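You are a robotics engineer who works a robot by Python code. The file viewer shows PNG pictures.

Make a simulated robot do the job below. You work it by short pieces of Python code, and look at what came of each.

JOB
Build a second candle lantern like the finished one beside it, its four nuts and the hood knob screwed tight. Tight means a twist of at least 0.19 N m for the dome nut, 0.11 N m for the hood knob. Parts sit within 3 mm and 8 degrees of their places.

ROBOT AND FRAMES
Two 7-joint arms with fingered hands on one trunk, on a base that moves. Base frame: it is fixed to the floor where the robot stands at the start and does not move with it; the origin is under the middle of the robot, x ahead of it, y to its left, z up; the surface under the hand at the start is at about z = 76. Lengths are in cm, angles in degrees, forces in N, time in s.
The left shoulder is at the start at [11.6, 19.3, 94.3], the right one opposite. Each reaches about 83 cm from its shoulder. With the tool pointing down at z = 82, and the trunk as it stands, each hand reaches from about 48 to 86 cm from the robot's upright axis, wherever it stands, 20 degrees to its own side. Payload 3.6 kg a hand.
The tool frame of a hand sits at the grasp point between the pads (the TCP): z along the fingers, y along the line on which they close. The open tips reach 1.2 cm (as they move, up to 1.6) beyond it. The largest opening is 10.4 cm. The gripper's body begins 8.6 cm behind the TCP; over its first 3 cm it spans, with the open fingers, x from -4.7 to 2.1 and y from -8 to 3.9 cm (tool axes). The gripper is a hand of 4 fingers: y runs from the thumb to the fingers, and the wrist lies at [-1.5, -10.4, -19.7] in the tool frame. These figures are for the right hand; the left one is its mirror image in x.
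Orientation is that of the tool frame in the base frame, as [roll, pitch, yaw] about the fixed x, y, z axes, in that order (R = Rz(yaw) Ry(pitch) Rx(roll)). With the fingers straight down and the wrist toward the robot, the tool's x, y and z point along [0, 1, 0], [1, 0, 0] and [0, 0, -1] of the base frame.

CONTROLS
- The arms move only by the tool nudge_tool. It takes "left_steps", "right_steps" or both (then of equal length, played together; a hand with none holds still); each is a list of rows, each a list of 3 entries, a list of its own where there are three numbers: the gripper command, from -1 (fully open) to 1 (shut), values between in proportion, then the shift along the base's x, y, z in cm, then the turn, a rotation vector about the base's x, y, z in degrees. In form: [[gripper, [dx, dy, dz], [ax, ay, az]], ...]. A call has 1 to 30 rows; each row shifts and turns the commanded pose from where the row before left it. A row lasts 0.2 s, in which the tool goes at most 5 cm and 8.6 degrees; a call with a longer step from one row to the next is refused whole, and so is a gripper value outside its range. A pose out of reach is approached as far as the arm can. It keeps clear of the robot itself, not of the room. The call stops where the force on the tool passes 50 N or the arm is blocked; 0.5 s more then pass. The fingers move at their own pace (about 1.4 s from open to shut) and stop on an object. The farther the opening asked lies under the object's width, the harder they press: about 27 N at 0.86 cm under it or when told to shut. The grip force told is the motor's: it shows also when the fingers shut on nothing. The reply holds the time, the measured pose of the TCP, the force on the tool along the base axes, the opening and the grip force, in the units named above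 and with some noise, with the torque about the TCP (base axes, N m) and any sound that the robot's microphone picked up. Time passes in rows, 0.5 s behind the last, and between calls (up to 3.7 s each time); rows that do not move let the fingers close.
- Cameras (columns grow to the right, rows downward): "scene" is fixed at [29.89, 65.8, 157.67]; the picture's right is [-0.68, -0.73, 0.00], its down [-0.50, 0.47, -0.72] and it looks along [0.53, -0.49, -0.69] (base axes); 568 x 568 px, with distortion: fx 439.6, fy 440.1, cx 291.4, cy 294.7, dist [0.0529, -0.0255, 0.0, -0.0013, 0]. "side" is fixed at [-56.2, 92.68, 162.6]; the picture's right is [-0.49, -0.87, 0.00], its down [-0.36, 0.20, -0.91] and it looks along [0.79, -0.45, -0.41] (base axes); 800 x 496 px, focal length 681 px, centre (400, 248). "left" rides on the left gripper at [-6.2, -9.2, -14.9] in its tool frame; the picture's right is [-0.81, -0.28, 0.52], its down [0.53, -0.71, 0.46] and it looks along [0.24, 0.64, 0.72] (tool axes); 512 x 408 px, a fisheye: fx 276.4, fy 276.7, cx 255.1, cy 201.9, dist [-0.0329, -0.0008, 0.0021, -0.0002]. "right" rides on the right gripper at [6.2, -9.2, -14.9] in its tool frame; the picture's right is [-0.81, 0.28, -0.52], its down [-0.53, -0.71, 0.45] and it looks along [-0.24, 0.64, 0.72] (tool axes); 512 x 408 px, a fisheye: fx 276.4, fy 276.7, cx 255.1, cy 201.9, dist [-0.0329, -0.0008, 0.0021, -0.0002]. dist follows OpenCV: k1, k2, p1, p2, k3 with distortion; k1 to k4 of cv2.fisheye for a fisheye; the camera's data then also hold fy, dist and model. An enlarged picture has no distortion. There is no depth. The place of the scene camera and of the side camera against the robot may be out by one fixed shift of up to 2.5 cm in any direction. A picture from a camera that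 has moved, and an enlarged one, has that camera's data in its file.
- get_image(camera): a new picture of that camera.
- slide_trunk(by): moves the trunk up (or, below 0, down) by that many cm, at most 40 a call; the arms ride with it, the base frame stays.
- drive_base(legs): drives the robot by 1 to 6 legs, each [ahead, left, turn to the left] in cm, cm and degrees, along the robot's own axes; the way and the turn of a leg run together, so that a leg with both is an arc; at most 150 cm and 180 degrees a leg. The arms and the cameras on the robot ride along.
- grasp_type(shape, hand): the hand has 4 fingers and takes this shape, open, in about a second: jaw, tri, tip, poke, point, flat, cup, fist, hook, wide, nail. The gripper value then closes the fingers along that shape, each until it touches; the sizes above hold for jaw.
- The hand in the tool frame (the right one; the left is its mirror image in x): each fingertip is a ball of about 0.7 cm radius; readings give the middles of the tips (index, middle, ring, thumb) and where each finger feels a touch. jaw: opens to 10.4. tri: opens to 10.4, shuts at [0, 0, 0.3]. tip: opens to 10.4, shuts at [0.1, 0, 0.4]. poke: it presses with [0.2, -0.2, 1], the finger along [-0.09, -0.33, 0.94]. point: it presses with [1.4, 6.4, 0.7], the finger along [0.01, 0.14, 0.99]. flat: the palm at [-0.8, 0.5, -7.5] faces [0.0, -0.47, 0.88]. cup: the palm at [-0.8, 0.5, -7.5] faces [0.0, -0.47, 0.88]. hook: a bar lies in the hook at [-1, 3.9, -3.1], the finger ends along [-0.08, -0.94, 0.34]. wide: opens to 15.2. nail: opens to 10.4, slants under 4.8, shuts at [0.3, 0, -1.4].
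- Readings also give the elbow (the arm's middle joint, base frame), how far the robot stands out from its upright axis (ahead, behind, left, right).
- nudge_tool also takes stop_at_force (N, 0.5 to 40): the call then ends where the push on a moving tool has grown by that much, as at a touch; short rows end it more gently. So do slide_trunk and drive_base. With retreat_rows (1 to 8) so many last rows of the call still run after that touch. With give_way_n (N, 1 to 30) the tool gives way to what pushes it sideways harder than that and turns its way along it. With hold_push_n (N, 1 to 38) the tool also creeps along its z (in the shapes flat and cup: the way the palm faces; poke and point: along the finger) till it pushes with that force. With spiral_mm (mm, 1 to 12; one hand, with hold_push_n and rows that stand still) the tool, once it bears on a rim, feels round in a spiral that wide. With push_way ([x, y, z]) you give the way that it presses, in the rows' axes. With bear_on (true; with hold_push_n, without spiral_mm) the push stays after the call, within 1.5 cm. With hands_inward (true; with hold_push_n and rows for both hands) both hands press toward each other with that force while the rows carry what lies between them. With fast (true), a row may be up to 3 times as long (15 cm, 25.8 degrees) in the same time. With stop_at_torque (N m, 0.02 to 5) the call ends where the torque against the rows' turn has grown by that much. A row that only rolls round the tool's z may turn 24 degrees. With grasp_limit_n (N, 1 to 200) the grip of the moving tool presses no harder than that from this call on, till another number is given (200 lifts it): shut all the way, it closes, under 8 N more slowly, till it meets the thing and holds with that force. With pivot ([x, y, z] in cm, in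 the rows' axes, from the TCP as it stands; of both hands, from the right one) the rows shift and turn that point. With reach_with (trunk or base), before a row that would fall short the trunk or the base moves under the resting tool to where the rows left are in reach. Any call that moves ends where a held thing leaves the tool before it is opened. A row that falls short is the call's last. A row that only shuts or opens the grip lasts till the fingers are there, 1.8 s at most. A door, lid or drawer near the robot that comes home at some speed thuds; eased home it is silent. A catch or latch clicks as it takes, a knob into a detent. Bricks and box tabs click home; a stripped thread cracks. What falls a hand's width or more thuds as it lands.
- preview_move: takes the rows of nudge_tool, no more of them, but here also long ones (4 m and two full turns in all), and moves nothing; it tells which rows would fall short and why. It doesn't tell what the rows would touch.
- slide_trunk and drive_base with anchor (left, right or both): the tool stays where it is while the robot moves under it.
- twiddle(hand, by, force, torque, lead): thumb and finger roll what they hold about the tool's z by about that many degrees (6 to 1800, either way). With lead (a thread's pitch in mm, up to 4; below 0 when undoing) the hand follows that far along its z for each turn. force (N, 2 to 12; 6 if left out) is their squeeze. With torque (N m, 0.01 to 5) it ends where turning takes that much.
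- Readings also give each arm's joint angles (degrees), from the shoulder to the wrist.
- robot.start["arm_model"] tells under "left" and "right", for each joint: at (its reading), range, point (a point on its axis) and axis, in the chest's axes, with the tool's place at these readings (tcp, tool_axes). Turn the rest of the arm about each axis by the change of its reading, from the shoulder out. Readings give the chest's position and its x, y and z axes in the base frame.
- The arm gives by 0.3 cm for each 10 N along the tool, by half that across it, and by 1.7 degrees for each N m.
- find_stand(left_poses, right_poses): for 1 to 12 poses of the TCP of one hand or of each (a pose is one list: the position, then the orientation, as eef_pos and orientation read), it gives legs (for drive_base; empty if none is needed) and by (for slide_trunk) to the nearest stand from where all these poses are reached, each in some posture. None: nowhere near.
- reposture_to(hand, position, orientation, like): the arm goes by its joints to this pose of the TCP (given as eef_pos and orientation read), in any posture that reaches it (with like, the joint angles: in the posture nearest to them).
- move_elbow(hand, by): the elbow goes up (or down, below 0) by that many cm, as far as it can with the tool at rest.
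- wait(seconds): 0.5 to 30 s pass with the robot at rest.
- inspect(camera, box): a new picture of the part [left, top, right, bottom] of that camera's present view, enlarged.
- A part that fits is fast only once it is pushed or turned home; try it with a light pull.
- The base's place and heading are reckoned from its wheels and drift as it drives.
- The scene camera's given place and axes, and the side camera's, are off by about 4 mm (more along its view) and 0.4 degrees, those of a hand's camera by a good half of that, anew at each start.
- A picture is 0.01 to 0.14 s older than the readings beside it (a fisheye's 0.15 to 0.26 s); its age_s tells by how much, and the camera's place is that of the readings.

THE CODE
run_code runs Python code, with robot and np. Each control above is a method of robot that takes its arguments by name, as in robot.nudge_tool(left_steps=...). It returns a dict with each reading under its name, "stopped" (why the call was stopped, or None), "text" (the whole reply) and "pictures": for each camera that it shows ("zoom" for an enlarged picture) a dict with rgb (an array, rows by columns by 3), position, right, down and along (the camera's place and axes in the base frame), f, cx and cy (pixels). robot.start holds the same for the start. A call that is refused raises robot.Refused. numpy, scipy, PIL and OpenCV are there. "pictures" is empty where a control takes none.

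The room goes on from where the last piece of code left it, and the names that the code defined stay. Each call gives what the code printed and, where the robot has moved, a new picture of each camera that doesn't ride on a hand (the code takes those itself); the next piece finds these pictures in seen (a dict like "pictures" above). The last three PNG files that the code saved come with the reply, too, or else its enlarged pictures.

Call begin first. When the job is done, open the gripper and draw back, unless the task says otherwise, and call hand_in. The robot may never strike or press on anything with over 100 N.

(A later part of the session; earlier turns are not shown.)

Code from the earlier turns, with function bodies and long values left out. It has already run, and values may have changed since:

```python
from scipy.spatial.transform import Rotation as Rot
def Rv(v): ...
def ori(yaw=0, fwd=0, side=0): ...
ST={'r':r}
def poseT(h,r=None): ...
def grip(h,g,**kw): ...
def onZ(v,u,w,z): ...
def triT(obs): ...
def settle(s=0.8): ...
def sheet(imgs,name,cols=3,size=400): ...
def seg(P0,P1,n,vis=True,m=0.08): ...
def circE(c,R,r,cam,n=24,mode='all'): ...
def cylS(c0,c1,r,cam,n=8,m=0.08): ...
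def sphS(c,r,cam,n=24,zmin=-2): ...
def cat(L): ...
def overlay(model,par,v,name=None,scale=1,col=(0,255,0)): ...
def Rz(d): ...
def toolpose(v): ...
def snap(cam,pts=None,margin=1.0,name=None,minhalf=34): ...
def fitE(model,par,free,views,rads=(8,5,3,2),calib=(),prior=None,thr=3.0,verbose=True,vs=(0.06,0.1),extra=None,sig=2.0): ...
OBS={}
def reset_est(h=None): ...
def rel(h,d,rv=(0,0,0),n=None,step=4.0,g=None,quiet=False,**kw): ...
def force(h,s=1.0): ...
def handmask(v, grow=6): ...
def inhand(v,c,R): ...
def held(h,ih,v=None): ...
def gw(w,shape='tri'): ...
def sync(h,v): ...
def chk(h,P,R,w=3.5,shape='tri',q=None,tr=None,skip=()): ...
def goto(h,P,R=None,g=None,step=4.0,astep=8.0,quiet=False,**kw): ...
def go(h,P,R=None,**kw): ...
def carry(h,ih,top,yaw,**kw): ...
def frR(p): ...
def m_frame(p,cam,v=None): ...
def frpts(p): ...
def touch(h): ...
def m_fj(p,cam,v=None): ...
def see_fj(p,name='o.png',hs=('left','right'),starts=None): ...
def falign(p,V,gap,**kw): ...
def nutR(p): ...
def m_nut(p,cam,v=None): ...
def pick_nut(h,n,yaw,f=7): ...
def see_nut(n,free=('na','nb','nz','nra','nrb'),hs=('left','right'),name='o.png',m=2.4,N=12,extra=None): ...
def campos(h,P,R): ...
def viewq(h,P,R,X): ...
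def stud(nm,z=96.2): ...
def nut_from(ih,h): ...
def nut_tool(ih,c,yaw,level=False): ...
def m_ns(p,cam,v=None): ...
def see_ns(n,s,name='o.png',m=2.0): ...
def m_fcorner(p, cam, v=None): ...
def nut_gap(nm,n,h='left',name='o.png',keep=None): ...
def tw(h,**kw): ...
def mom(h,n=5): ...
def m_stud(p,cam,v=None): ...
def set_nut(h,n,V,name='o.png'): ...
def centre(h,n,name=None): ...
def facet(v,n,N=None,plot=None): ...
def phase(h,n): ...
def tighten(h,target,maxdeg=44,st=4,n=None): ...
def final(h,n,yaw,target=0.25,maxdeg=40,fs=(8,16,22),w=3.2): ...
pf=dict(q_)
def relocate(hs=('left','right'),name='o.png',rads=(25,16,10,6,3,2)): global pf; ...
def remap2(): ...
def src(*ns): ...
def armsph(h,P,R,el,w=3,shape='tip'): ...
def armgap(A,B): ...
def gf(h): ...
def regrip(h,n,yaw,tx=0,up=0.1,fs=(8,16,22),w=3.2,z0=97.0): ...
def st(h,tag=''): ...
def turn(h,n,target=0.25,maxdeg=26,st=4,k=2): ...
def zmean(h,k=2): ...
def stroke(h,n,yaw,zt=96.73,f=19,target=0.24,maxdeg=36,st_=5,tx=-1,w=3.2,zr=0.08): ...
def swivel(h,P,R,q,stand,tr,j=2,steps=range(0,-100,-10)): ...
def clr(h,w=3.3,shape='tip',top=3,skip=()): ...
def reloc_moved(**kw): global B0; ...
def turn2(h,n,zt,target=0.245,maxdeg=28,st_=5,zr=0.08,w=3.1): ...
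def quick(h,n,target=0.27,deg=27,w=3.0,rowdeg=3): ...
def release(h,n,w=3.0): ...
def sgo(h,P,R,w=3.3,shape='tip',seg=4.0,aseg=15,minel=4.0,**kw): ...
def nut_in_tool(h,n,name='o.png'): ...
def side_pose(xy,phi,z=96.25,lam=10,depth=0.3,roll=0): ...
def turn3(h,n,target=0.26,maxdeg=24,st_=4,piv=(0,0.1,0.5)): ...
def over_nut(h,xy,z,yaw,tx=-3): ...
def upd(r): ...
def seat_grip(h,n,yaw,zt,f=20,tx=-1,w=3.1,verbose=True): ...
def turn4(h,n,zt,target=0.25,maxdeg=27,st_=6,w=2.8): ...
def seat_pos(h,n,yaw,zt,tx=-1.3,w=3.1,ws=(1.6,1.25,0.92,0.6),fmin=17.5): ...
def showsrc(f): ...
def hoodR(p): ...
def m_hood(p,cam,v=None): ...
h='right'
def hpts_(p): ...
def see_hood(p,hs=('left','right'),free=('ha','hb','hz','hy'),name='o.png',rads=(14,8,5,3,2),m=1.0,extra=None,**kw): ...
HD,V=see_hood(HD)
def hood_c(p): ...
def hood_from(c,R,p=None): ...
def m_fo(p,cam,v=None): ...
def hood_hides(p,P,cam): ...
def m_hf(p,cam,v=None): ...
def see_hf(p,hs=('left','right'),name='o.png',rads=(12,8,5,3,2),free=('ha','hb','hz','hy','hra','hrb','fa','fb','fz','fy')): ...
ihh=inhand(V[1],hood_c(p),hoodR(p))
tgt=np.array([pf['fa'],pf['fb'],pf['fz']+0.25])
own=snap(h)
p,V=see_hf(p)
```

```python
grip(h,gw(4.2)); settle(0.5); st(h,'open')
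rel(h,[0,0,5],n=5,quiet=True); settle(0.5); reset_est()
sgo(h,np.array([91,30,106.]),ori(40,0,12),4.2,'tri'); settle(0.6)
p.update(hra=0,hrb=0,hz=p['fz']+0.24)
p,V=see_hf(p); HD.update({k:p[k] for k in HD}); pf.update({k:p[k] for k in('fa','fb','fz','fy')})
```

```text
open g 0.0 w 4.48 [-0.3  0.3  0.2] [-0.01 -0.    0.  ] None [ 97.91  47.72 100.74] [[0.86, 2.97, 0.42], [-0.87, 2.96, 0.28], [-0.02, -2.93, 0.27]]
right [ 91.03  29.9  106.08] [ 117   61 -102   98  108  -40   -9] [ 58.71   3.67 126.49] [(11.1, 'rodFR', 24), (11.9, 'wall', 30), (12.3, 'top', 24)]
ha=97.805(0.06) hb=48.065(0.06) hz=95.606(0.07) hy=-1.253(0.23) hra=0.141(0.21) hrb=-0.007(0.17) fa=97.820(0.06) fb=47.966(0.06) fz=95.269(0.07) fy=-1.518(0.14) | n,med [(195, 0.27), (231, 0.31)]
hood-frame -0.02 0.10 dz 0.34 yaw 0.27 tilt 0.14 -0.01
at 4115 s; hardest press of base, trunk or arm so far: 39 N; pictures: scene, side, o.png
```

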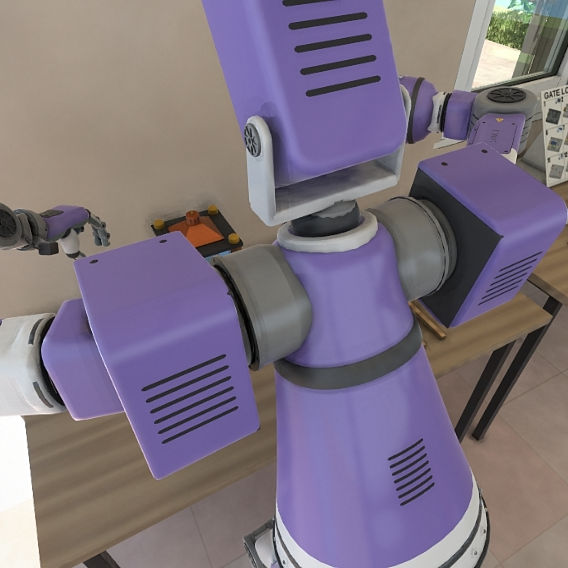

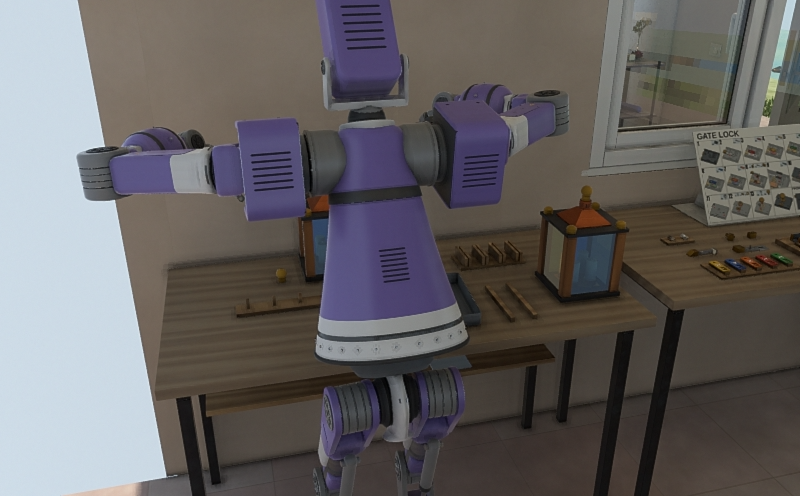

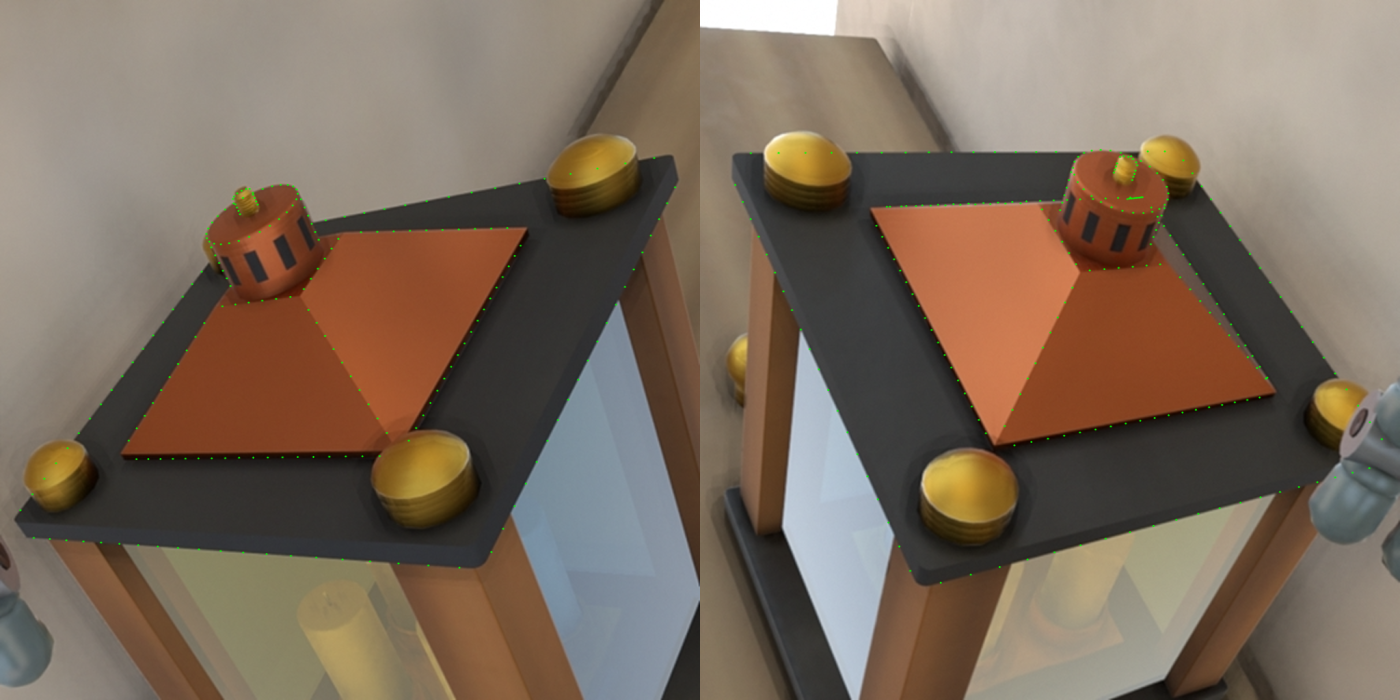

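```python
OBS['hood']=(hood_c(HD)+[0,0,1.5],np.array([3.5,3.5,1.6]),Rz(HD['hy'])); OBS['chim']=(hood_c(HD)+[0,0,4.5],np.array([1.5,1.5,1.5]),Rz(HD['hy']))
kp=np.array([92.4,63.0,78.0])
vk1=snap('left',[kp],3.0)
for yw in (0,-20,-40,-60,-90,20):
    print(yw,chk('left',[92.4,63,78.6],ori(yw),4.0,'tri'), chk('left',[92.4,63,78.6],ori(yw),4.0,'tip')[2])
P=np.array([90,72,88.]); R=ori(-40,10,-10); print(chk('left',P,R,3,'tri'),viewq('left',P,R,kp))
go('left',P,R); settle(0.6)
vk2=snap('left',[kp],3.0)
sheet([vk1['rgb'],vk2['rgb']],'o.png',2,700)
```

```text
0 (0.0, [74, 37, -85, 86, 24, -53, 72], [(4.1, 'top', 17), (4.6, 'rodFL', 18), (8.8, 'rodBL', 26)]) [(4.1, 'top', 17), (4.6, 'rodFL', 18), (9.3, 'rodBL', 26)]
-20 (0.0, [77, 40, -90, 84, 37, -37, 48], [(3.6, 'top', 26), (4.6, 'rodFL', 19), (7.7, 'rodBL', 30)]) [(4.0, 'top', 20), (4.6, 'rodFL', 19), (8.6, 'rodBL', 26)]
-40 (0.01, [84, 40, -99, 77, 69, -24, 8], [(2.5, 'top', 26), (3.6, 'rodFL', 26), (7.0, 'rodBL', 30)]) [(3.0, 'top', 26), (3.9, 'rodFL', 20), (8.6, 'rodBL', 26)]
-60 (0.01, [81, 37, -91, 67, 104, -33, -46], [(1.5, 'top', 30), (2.5, 'rodFL', 26), (7.5, 'rodBL', 30)]) [(2.1, 'top', 26), (3.0, 'rodFL', 26), (8.5, 'rodBL', 12)]
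-90 (0.01, [81, 26, -84, 42, 119, -60, -91], [(0.3, 'top', 30), (0.9, 'rodFL', 30), (8.3, 'rodBL', 12)]) [(1.6, 'top', 26), (2.1, 'rodFL', 26), (8.3, 'rodBL', 12)]
20 (0.0, [72, 32, -83, 85, 20, -69, 89], [(2.7, 'top', 0), (3.1, 'rodFL', 0), (7.8, 'hood', 0)]) [(2.7, 'top', 0), (3.1, 'rodFL', 0), (7.8, 'hood', 0)]
(0.0, [84, 65, -93, 95, 94, -14, -20], [(12.3, 'top', 25), (12.7, 'rodFL', 25), (14.9, 'wall', 30)]) ('cam', [77.0, 75.0, 100.0], 'dist 30 elev 48 azim -38 img 0.32 0.09')
at 4117 s; hardest press of base, trunk or arm so far: 39 N; pictures: scene, side, o.png
```

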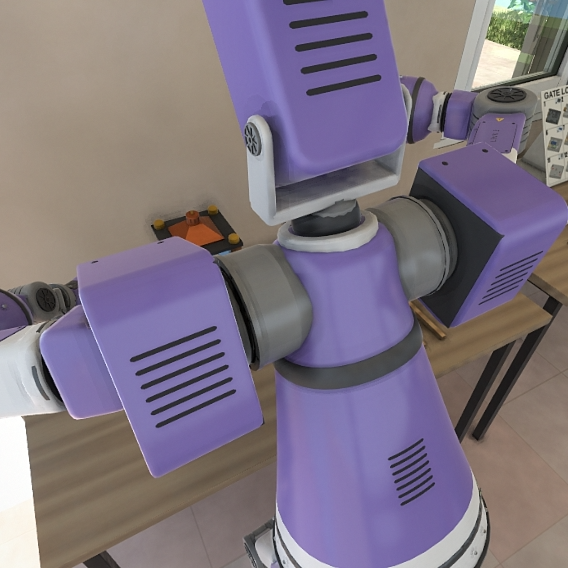

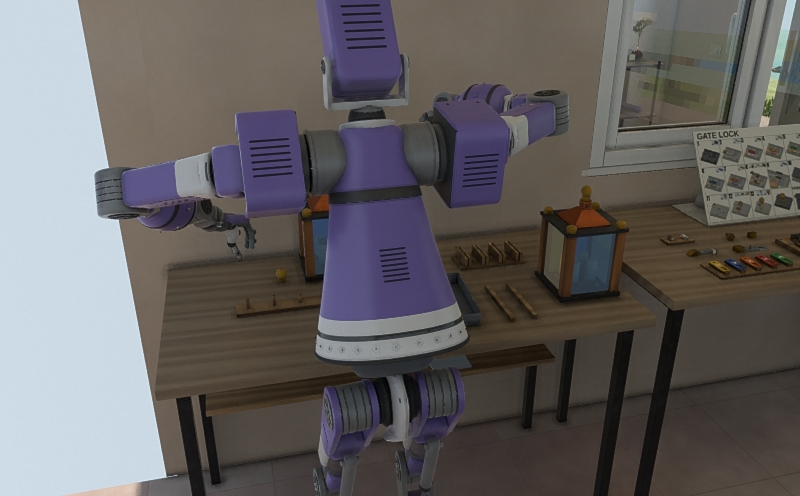

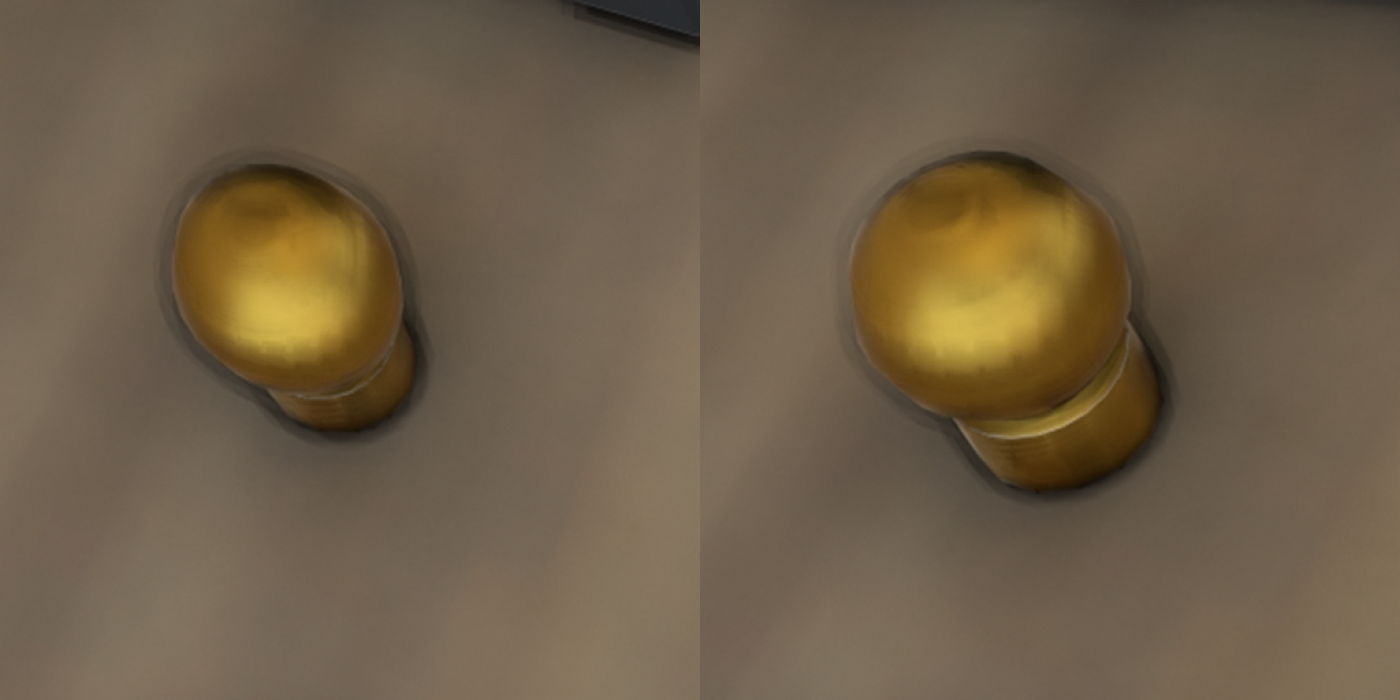

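```python
def knR(p): return Rv([p['kra'],p['krb'],0])
def kn_c(p): return np.array([p['ka'],p['kb'],p['kz']])
def m_knob(p,cam,v=None):
    R=knR(p); b=kn_c(p); ax=R[:,2]; t=b+ax*p['kh']; c=b+ax*p['kc']
    L=circE(b,R,p['kr'],cam,36,'front' if (cam-b)@ax>0 else 'all')+circE(t,R,p['kr'],cam,36,'front')+cylS(b,t,p['kr'],cam,6)
    P,T,vis=cat(L); d=cam-P; d/=np.linalg.norm(d,axis=1)[:,None]; w=c-P; s=(w*d).sum(1); dist=np.linalg.norm(w-s[:,None]*d,axis=1)
    vis=vis&~((s>0)&(dist<p['kR']+0.08))
    S,TS,vs_=sphS(c,p['kR'],cam,48)[0]; vs_=vs_&(((S-c)@ax)>-0.55*p['kR'])
    return [(P,T,vis),(S,TS,vs_)]
s_=vk1['rgb'].shape[1]/700
c,e=triT([(vk1,288*s_,277*s_),(vk2,291*s_,285*s_)]); print(c,e)
c=onZ(vk2,291*s_,285*s_,78.45)
KN=dict(ka=c[0],kb=c[1],kz=76.05,kra=0,krb=0,kr=1.1,kh=1.15,kc=2.4,kR=1.43)
KN=fitE(m_knob,KN,['ka','kb','kr','kh','kc','kR'],[vk1,vk2],rads=(20,12,8,5,3))
h='left'
go(h,np.array([KN['ka'],KN['kb']+3,86.]),ori(-12),g=gw(4.2),step=2); go(h,np.array([KN['ka'],KN['kb'],83.]),ori(-12),step=1.5); settle(0.6)
vk3=handmask(snap(h,[kn_c(KN)+[0,0,2]],3.0))
KN=fitE(m_knob,KN,['ka','kb','kz','kr','kh','kc','kR'],[vk1,vk2,vk3],rads=(20,12,8,5,3))
sheet([overlay(m_knob,KN,x,scale=2) for x in (vk1,vk2,vk3)],'o.png',3,500)
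```

```text
[92.81 62.76 78.51] [0.0, 0.0]
ka=92.887(0.07) kb=62.748(0.07) kr=1.096(0.01) kh=1.087(0.02) kc=2.367(0.03) kR=1.467(0.01) | n,med [(65, 1.05), (72, 0.84)]
ka=92.925(0.08) kb=62.663(0.05) kz=75.912(0.14) kr=1.107(0.01) kh=1.107(0.02) kc=2.399(0.03) kR=1.477(0.01) | n,med [(68, 1.06), (72, 0.89), (51, 1.04)]
at 4120 s; hardest press of base, trunk or arm so far: 39 N; pictures: scene, side, o.png
```

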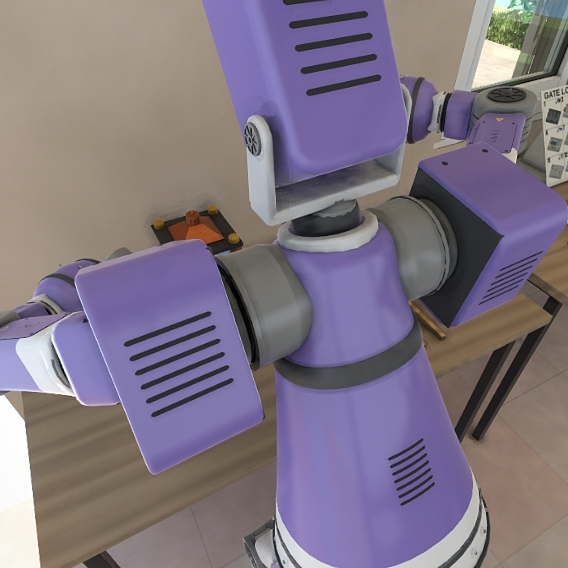

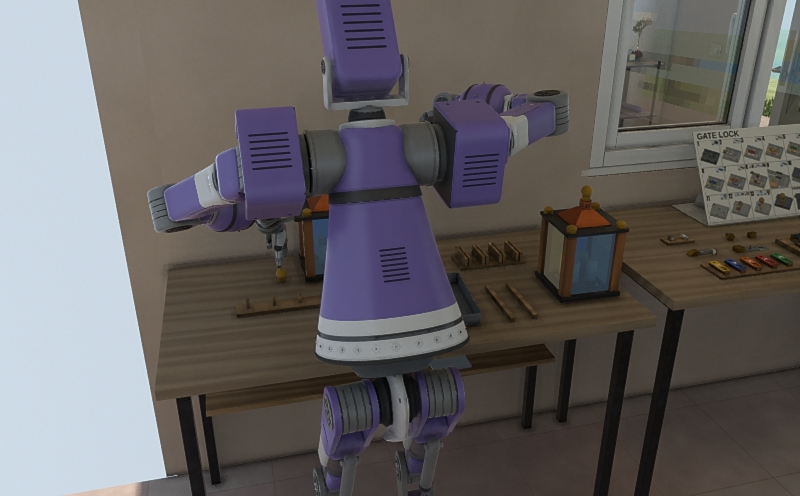

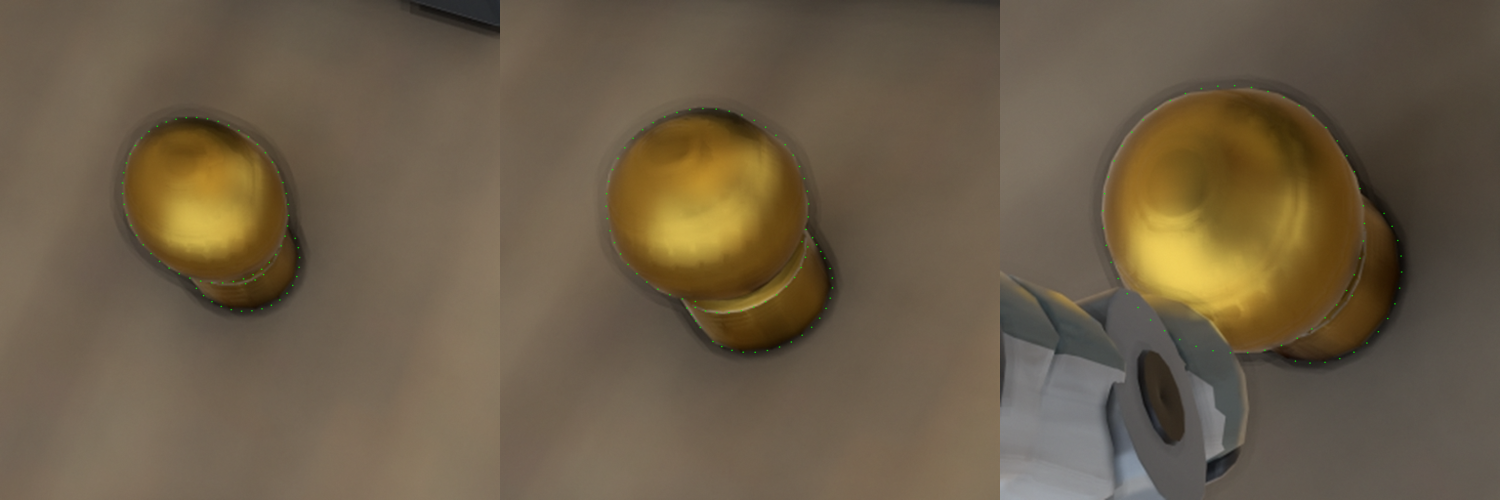

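```python
def see_knob(p,hs=('left',),free=('ka','kb'),name='o.png',rads=(20,12,8,5,3),m=2.6,**kw):
    V=[handmask(snap(x,[kn_c(p)+[0,0,1.9]],m)) for x in hs]
    p=fitE(m_knob,p,list(free),V,rads=rads,**kw)
    if name: sheet([overlay(m_knob,p,x,scale=2) for x in V],name,2,600)
    return p,V
KN['kz']=76.0
KN,V=see_knob(KN,name=None); sync(h,V[0])
R=ori(-12); P=kn_c(KN)+[0,0,KN['kc']+0.25]-R@np.array([0,-0.02,0])
go(h,P+[0,0,1.5],R,step=1.0); r=goto(h,P,R,step=0.3,stop_at_force=2); settle(0.6)
KN,V=see_knob(KN); P0,R0=toolpose(V[0]); print(P0,R0.T@(kn_c(KN)+[0,0,KN['kc']]-P0),ST['r'][h+'_fingertips'])
```

```text
ka=92.827(0.07) kb=62.618(0.07) | n,med [(49, 0.65)]
left t=4122 stop None T [92.88 62.59 78.68] rv [ -0.2   0.  -12.1] F [-0.1 -0.8  0.1] M [-0.01 -0.04  0.02] w 4.18 f 0.0 j [ 72  37 -84  83  30 -44  56]
ka=92.927(0.07) kb=62.625(0.07) | n,med [(52, 1.06)]
[92.9  62.56 78.63] [0.07 0.01 0.24] [[-0.77, 2.99, 0.34], [0.9, 2.84, 0.45], [2.52, -0.65, -5.46], [0.0, -2.96, 0.28]]
at 4123 s; hardest press of base, trunk or arm so far: 39 N; pictures: scene, side, o.png
```

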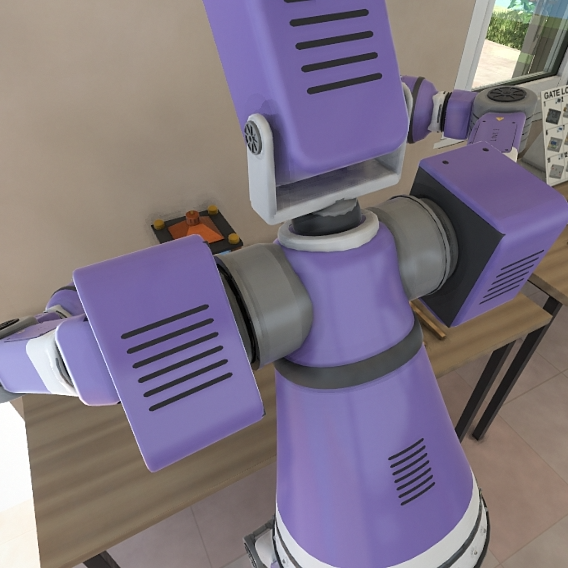

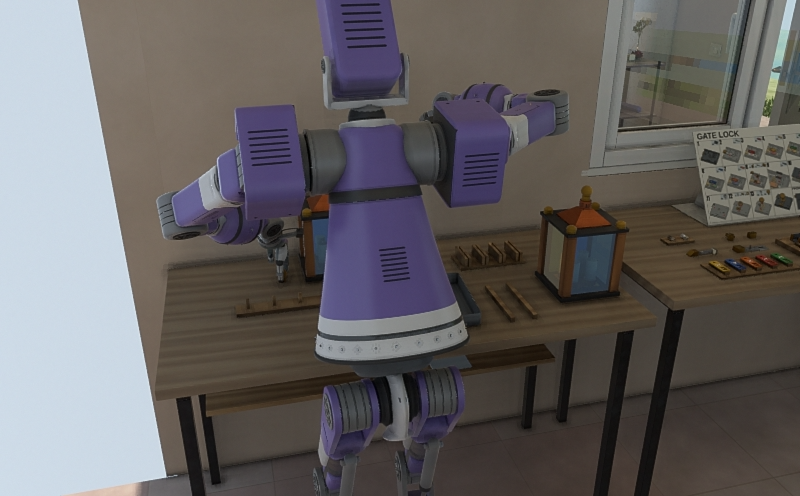

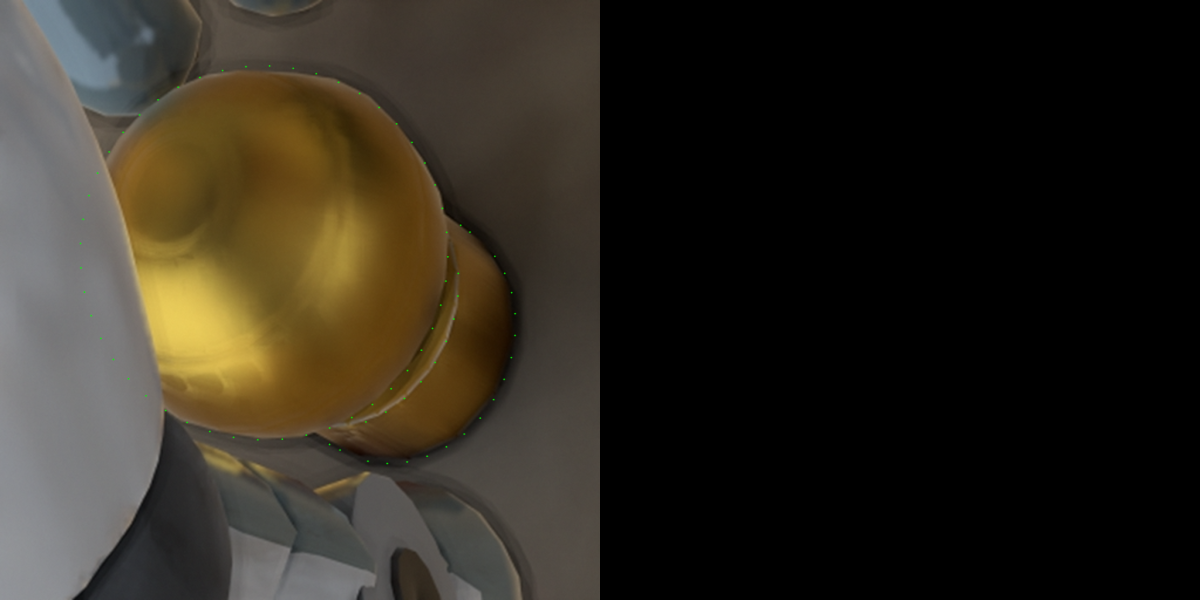

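```python
rel(h,R@np.array([0.04,-0.04,0.12]),n=2,quiet=True); settle(0.5)
grip(h,1,grasp_limit_n=6); settle(0.6); st(h,'6N')
KN2,V=see_knob(KN,free=('ka','kb','kra','krb'),name=None,prior=dict(kra=3,krb=3))
rel(h,[0,0,1.2],n=6,quiet=True); settle(0.6); st(h,'up'); print(force(h,1.0))
KN2['kz']+=1.2
KN2,V=see_knob(KN2,free=('ka','kb','kz','kra','krb'),prior=dict(kra=3,krb=3,kz=0.15))
ihk=inhand(V[0],kn_c(KN2),knR(KN2)); print(ihk)
```

```text
6N g 5.1 w 2.24 [0.4 0.1 0.4] [-0.01  0.    0.02] [[-0.49, 1.2, 0.25], [0.71, 1.35, 0.19], None, [0.0, -1.46, -0.04]] [92.82 62.68 78.49] [[-0.82, 1.72, 0.41], [0.88, 1.73, 0.3], [-0.02, -1.99, 0.25]]
ka=92.840(0.08) kb=62.664(0.07) kra=-0.221(0.36) krb=0.006(0.58) | n,med [(30, 0.49)]
up g 5.2 w 2.27 [-0.3 -0.  -1.6] [-0.   -0.   -0.02] [[-0.6, 1.2, 0.19], [0.73, 1.33, 0.2], None, [-0.01, -1.52, 0.02]] [92.84 62.67 79.73] [[-0.95, 1.67, 0.42], [0.88, 1.73, 0.3], [-0.02, -1.99, 0.25]]
(array([ 1.04, -0.04, -1.1 ]), array([0.01, 0.01, 0.02]))
ka=92.940(0.11) kb=62.651(0.07) kz=77.198(0.14) kra=0.257(0.36) krb=-0.985(0.66) | n,med [(29, 0.54)]
(array([0.  , 0.  , 2.56]), array([[ 0.21,  0.98, -0.01],
       [ 0.98, -0.21, -0.01],
       [-0.01, -0.01, -1.  ]]))
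at 4131 s; hardest press of base, trunk or arm so far: 39 N; pictures: scene, side, o.png
```

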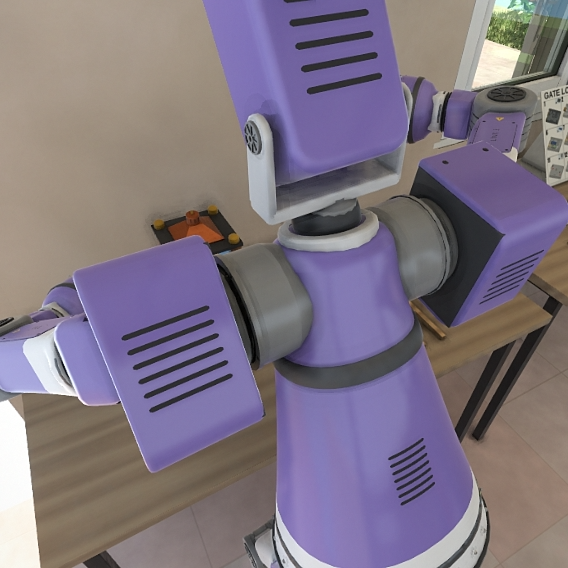

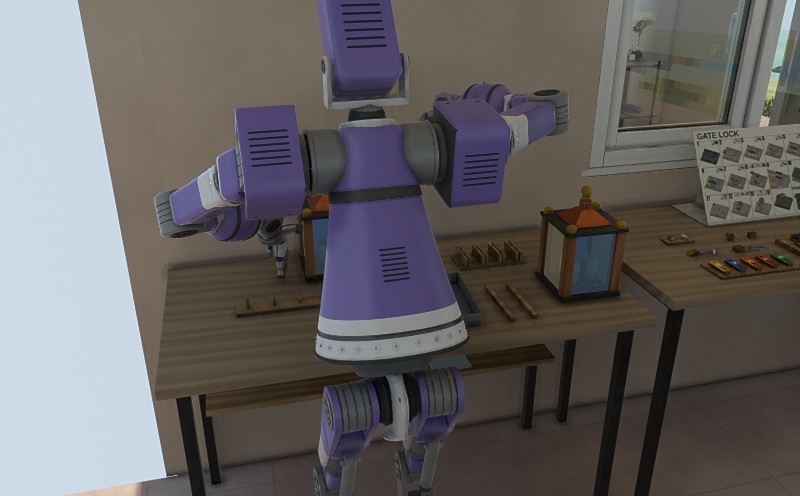

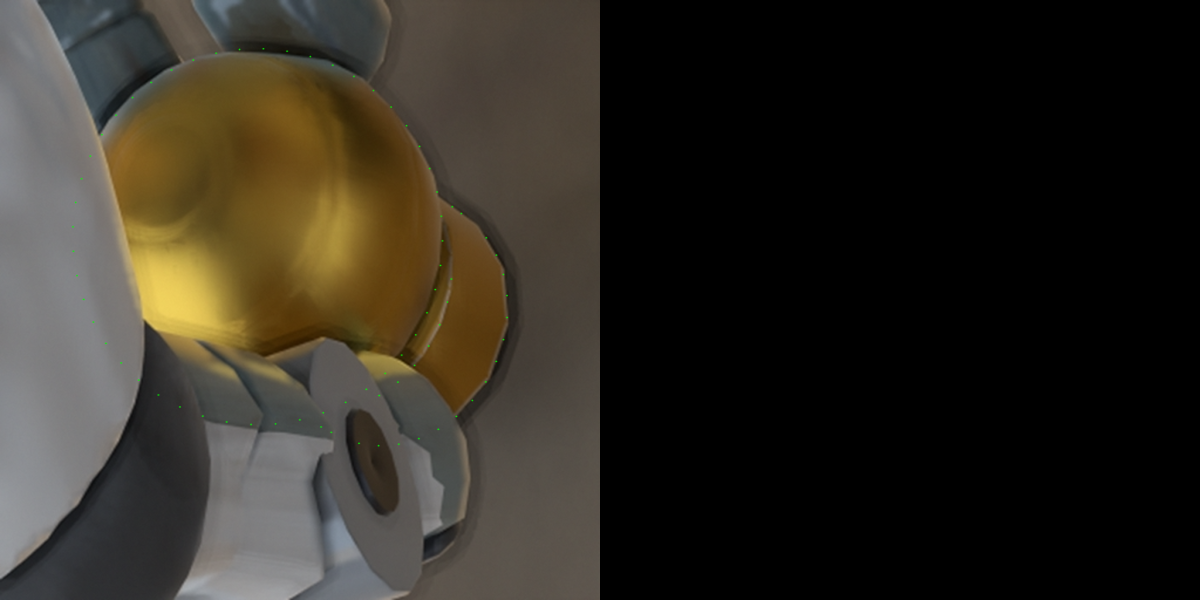

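```python
grip(h,1,grasp_limit_n=9); settle(0.5); st(h,'9N')
go(h,np.array([92.8,64.5,86.]),ori(-12),step=0.7); st(h,'a')
go(h,np.array([92.8,65,108.]),ori(-12),step=1.0); settle(0.5); st(h,'b')
S=hood_c(HD)+[0,0,HD['sh']]; print(S)
q=ST['r'][h+'_joint angles']
for yw in (-12,10,30,50,70,90):
    e,q,c=chk(h,S+[0,0,2.3],ori(yw),2.5,'tri',q=q,skip=('chim',)); print(yw,e,q,c, campos(h,S+[0,0,2.3],ori(yw)).round(0))
q=ST['r'][h+'_joint angles']
for yw in (-30,-50,-70,-90,-110,-130):
    e,q,c=chk(h,S+[0,0,2.3],ori(yw),2.5,'tri',q=q,skip=('chim',)); print(yw,e,q,c, campos(h,S+[0,0,2.3],ori(yw)).round(0))
def knob_from(c,R,p=None):
    p=dict(p or KN); z=R[:,2]; p.update(ka=c[0],kb=c[1],kz=c[2],kra=np.degrees(-z[1]),krb=np.degrees(z[0])); return p
own=snap(h); k=knob_from(*held(h,ihk,own)); k,V=see_knob(k,hs=('left','right'),free=('ka','kb','kz','kra','krb'))
print(inhand(V[0],kn_c(k),knR(k)))
```

```text
9N g 9.1 w 1.97 [-0.2 -0.1 -1.8] [ 0.03  0.02 -0.01] [[-0.77, 1.27, 0.13], [0.75, 1.34, 0.19], None, [0.07, -1.36, 0.03]] [92.84 62.68 79.73] [[-0.92, 1.57, 0.42], [0.88, 1.73, 0.3], [-0.05, -1.88, 0.33]]
a g 8.8 w 1.95 [-0.4 -0.3 -2. ] [ 0.    0.01 -0.02] [[-0.62, 1.26, 0.19], [0.68, 1.33, 0.25], None, [0.0, -1.39, -0.02]] [92.75 64.58 86.19] [[-0.92, 1.57, 0.42], [0.88, 1.73, 0.3], [-0.02, -1.94, 0.3]]
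b g 8.7 w 1.94 [ 0.1  0.3 -1.6] [-0.01 -0.01  0.  ] [[-0.59, 1.15, 0.2], [0.65, 1.23, 0.26], None, [0.07, -1.44, -0.03]] [ 92.91  65.01 108.1 ] [[-0.92, 1.57, 0.42], [0.9, 1.69, 0.41], [0.06, -1.88, 0.36]]
[ 97.81  48.06 101.55]
-12 0.0 [100, 20, -78, 84, 51, -75, 53] [(4.0, 'hood', 24), (5.5, 'wall', 30), (7.4, 'top', 24)] [ 87.  44. 119.]
10 0.0 [101, 14, -79, 81, 44, -88, 74] [(4.0, 'hood', 24), (5.8, 'wall', 30), (7.4, 'top', 24)] [ 90.  40. 119.]
30 0.0 [101, 7, -79, 73, 41, -99, 90] [(4.0, 'hood', 24), (6.7, 'wall', 30), (7.4, 'top', 24)] [ 93.  38. 119.]
50 0.01 [102, -1, -78, 60, 40, -107, 102] [(4.0, 'hood', 24), (7.4, 'top', 24), (7.5, 'wall', 26)] [ 97.  37. 119.]
70 0.01 [104, -12, -76, 39, 40, -111, 112] [(4.0, 'hood', 24), (6.4, 'wall', 0), (7.4, 'top', 24)] [100.  37. 119.]
90 1.29 [109, -21, -90, 16, 59, -108, 123] [(2.6, 'wall', 0), (4.0, 'hood', 24), (7.4, 'top', 24)] [104.  39. 119.]
-30 0.0 [100, 23, -76, 82, 61, -66, 31] [(4.0, 'hood', 24), (5.7, 'wall', 30), (7.4, 'top', 24)] [ 87.  47. 119.]
-50 0.0 [99, 23, -74, 75, 77, -62, 1] [(4.0, 'hood', 24), (6.0, 'wall', 12), (7.4, 'top', 24)] [ 87.  51. 119.]
-70 0.0 [99, 19, -70, 63, 91, -67, -31] [(4.0, 'hood', 24), (6.3, 'wall', 12), (7.4, 'top', 24)] [ 89.  55. 119.]
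-90 0.01 [101, 10, -67, 44, 100, -78, -60] [(4.0, 'hood', 24), (5.1, 'wall', 6), (7.4, 'top', 24)] [ 92.  57. 119.]
-110 0.8 [107, -5, -67, 11, 103, -92, -93] [(1.6, 'wall', 6), (4.0, 'hood', 24), (7.4, 'top', 24)] [ 95.  59. 119.]
-130 3.07 [108, -8, -69, 6, 102, -100, -111] [(-1.3, 'wall', 6), (4.0, 'hood', 24), (7.4, 'top', 24)] [ 99.  59. 119.]
ka=92.995(0.07) kb=65.205(0.07) kz=105.501(0.09) kra=1.587(0.36) krb=0.208(0.43) | n,med [(29, 0.83), (72, 0.49)]
(array([0.12, 0.08, 2.65]), array([[ 0.21,  0.98, -0.02],
       [ 0.98, -0.21,  0.01],
       [ 0.  , -0.02, -1.  ]]))
at 4143 s; hardest press of base, trunk or arm so far: 39 N; pictures: scene, side, o.png
```

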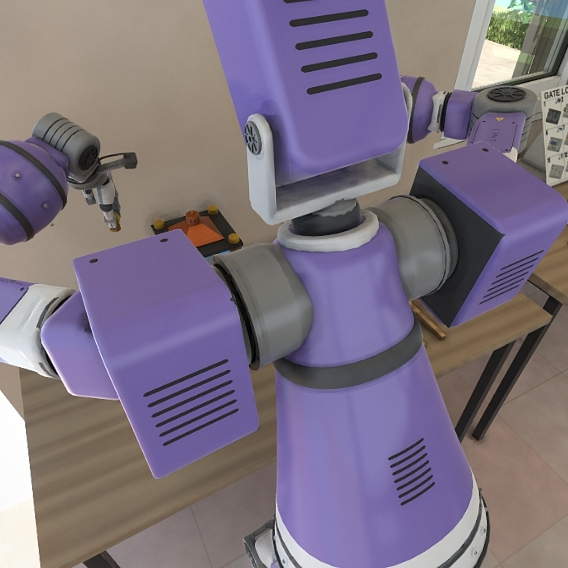

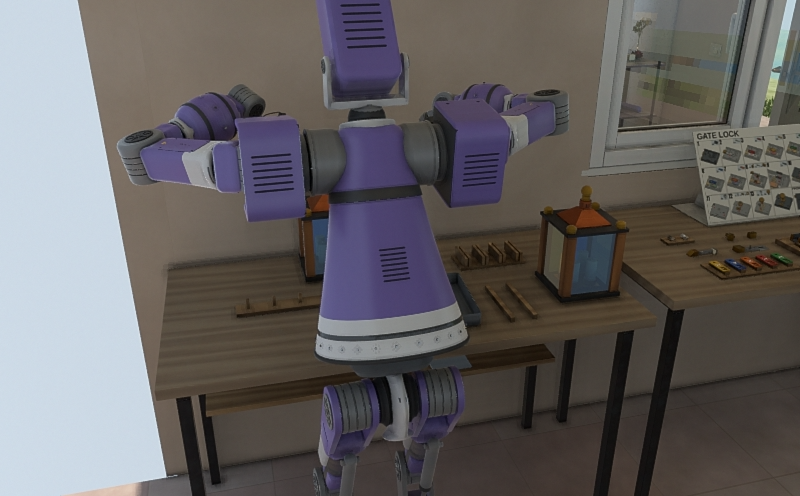

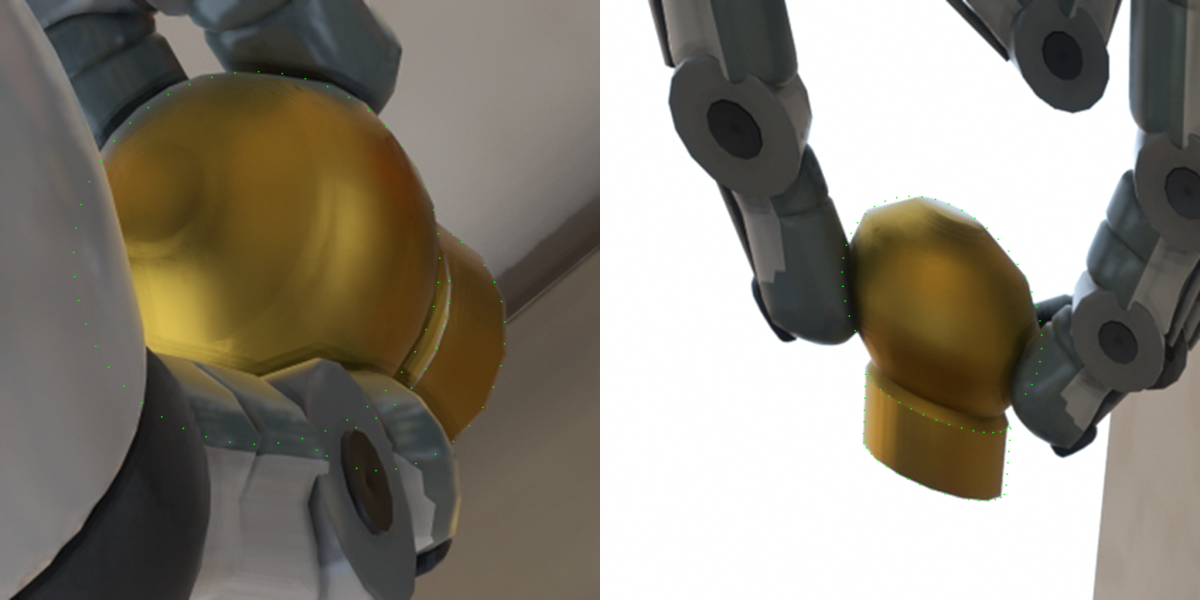

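```python
ihk=inhand(V[0],kn_c(k),knR(k))
for P,R in (([93,29,102],ori(45,10,25)),([94,28,101],ori(45,15,30)),([91,30,106],ori(40,0,12))):
    print(chk('right',P,R,4.2,'tri'),viewq('right',np.array(P,float),R,S))
sgo('right',np.array([93,29,102.]),ori(45,10,25),4.2,'tri')
def knob_tool(ih,c,yaw):
    R0=ori(yaw); z=(R0@ih[1])[:,2]; ax=np.cross(z,[0,0,1.]); R=Rot.from_rotvec(ax).as_matrix()@R0
    return np.array(c)-R@ih[0],R
P,R=knob_tool(ihk,S+[0,0,4],20); go(h,P,R,step=1.0,astep=3)
P,R=knob_tool(ihk,S+[0,0,1.5],20); go(h,P,R,step=0.6); settle(0.6); st(h,'over')
def m_chim(p,cam,v=None):
    L=m_hood(p,cam,v); P,T,vis=cat(L)
    ax=knR(p)[:,2]; b=kn_c(p); hid=np.zeros(len(P),bool); d=cam-P; d/=np.linalg.norm(d,axis=1)[:,None]
    for s in np.linspace(0.05,12,120):
        x=P+d*s-b; z=x@ax; rr=np.linalg.norm(x-np.outer(z,ax),axis=1)
        hid|=((z>-0.05)&(z<p['kh'])&(rr<p['kr']+0.1))|(np.linalg.norm(x-ax*p['kc'],axis=1)<p['kR']+0.1)
    return [(P,T,vis&~hid)]
def m_kh(p,cam,v=None): return m_chim(p,cam,v)+m_knob(p,cam,v)
def see_kh(k,hs=('left','right'),name='o.png',rads=(14,8,5,3,2),free=('ha','hb','hz','ka','kb','kz','kra','krb'),m=1.2,prior=None):
    p=dict(HD,**{x:k[x] for x in KN}); c=hood_c(HD); pts=[c+[0,0,3],kn_c(k)+[0,0,3.9],c+[2.5,2.5,3],c+[-2.5,-2.5,3],c+[2.5,-2.5,3],c+[-2.5,2.5,3]]
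    V=[handmask(snap(x,pts,m)) for x in hs]
    p=fitE(m_kh,p,list(free),V,rads=rads,prior=prior or dict(kra=3,krb=3))
    if name: sheet([overlay(m_kh,p,x,scale=2) for x in V],name,2,700)
    print('knob-stud %.3f %.3f  gap over chimney %.3f (stud %.2f) tilt %.1f %.1f'%(p['ka']-p['ha'],p['kb']-p['hb'],p['kz']-p['hz']-p['ch'],p['sh']-p['ch'],p['kra'],p['krb']))
    return p,V
HD.update(hra=0,hrb=0)
own=snap(h); k=knob_from(*held(h,ihk,own)); k,V=see_kh(k)
```

```text
(0.0, [96, 64, -89, 93, 132, -27, -44], [(9.9, 'rodFR', 24), (10.4, 'top', 24), (10.8, 'wall', 30)]) ('cam', [80.0, 22.0, 113.0], 'dist 34 elev 19 azim 55 img -0.28 -0.25')
(0.0, [84, 65, -78, 90, 143, -24, -59], [(10.1, 'wall', 30), (10.8, 'rodFR', 24), (10.8, 'top', 24)]) ('cam', [80.0, 20.0, 110.0], 'dist 34 elev 14 azim 57 img -0.35 -0.24')
(0.0, [118, 61, -102, 98, 108, -40, -8], [(10.9, 'rodFR', 24), (12.0, 'wall', 30), (12.2, 'top', 24)]) ('cam', [80.0, 26.0, 120.0], 'dist 34 elev 33 azim 51 img -0.21 -0.27')
right [ 92.96  28.98 101.85] [ 94  64 -88  92 132 -28 -44] [ 57.25   3.02 120.96] [(9.8, 'rodFR', 24), (10.3, 'top', 24), (10.8, 'wall', 30)]
over g 9.7 w 1.94 [-0.1 -0.3 -2.2] [-0.02  0.    0.03] [[-0.55, 1.21, 0.2], [0.67, 1.31, 0.2], None, [-0.05, -1.35, 0.02]] [ 97.86  47.97 105.8 ] [[-0.92, 1.57, 0.42], [0.9, 1.69, 0.41], [0.01, -1.85, 0.24]]
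ha=97.746(0.06) hb=47.953(0.06) hz=95.645(0.07) ka=97.854(0.06) kb=48.017(0.06) kz=103.391(0.06) kra=-0.424(0.61) krb=0.559(0.75) | n,med [(118, 0.43), (140, 0.44)]
knob-stud 0.108 0.064  gap over chimney 2.512 (stud 0.71) tilt -0.4 0.6
at 4152 s; hardest press of base, trunk or arm so far: 39 N; pictures: scene, side, o.png
```

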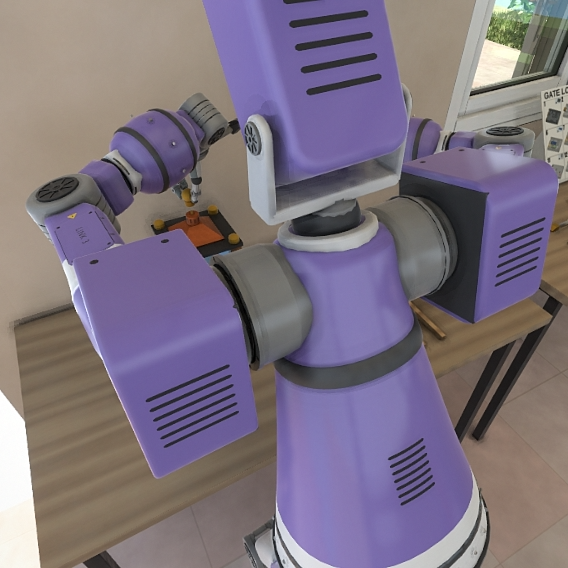

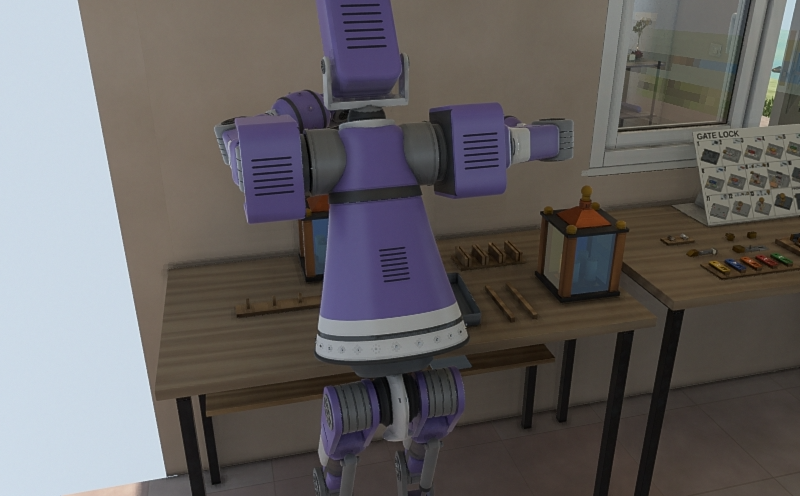

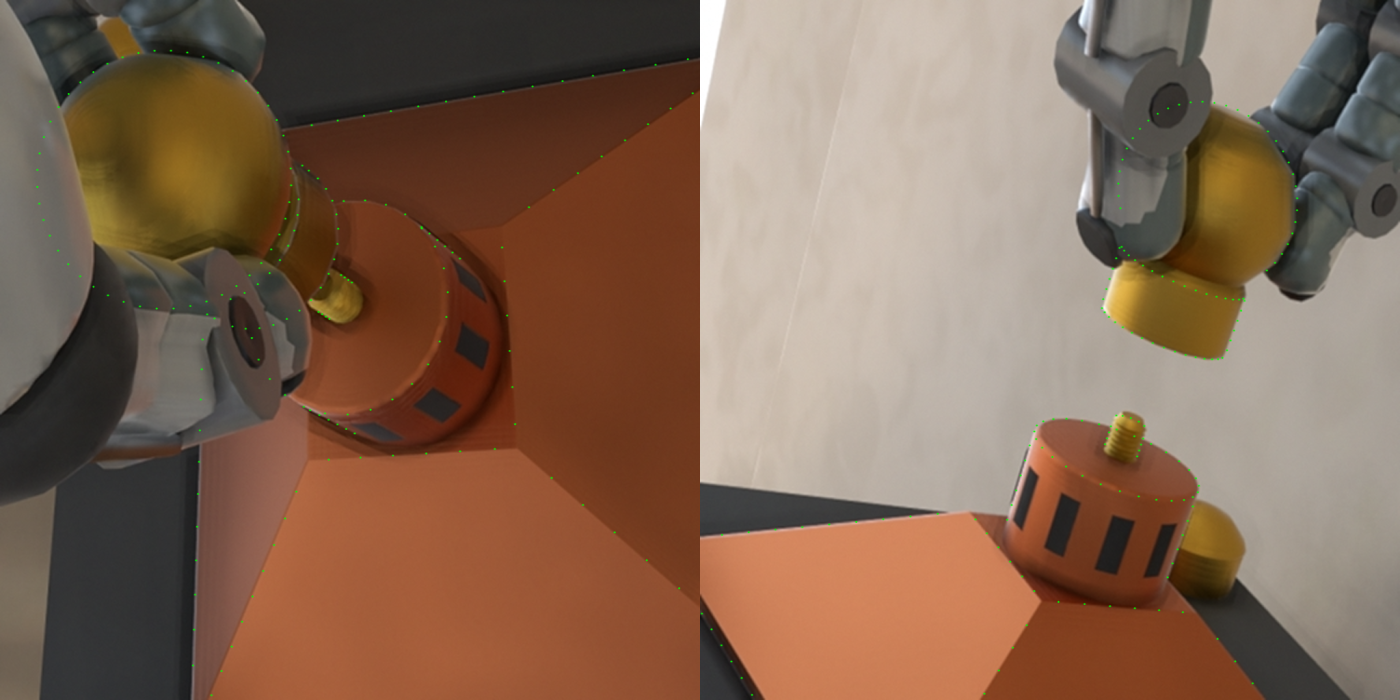

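```python
HD.update({x:k[x] for x in('ha','hb','hz')})
def kgap(k): return k['kz']-k['hz']-k['ch']
ihk=inhand(V[0],kn_c(k),knR(k))
rel(h,[k['ha']-k['ka'],k['hb']-k['kb'],1.05-kgap(k)],n=6,quiet=True); settle(0.6)
own=snap(h); k=knob_from(*held(h,ihk,own)); k,V=see_kh(k); print(force(h))
```

```text
ha=97.753(0.06) hb=48.033(0.06) hz=95.595(0.07) ka=97.739(0.06) kb=47.924(0.06) kz=101.910(0.07) kra=0.264(0.58) krb=0.202(0.71) | n,med [(101, 0.4), (126, 0.54)]
knob-stud -0.015 -0.109  gap over chimney 1.082 (stud 0.71) tilt 0.3 0.2
(array([-0.27,  0.24, -1.2 ]), array([0.02, 0.01, 0.  ]))
at 4155 s; hardest press of base, trunk or arm so far: 39 N; pictures: scene, side, o.png
```

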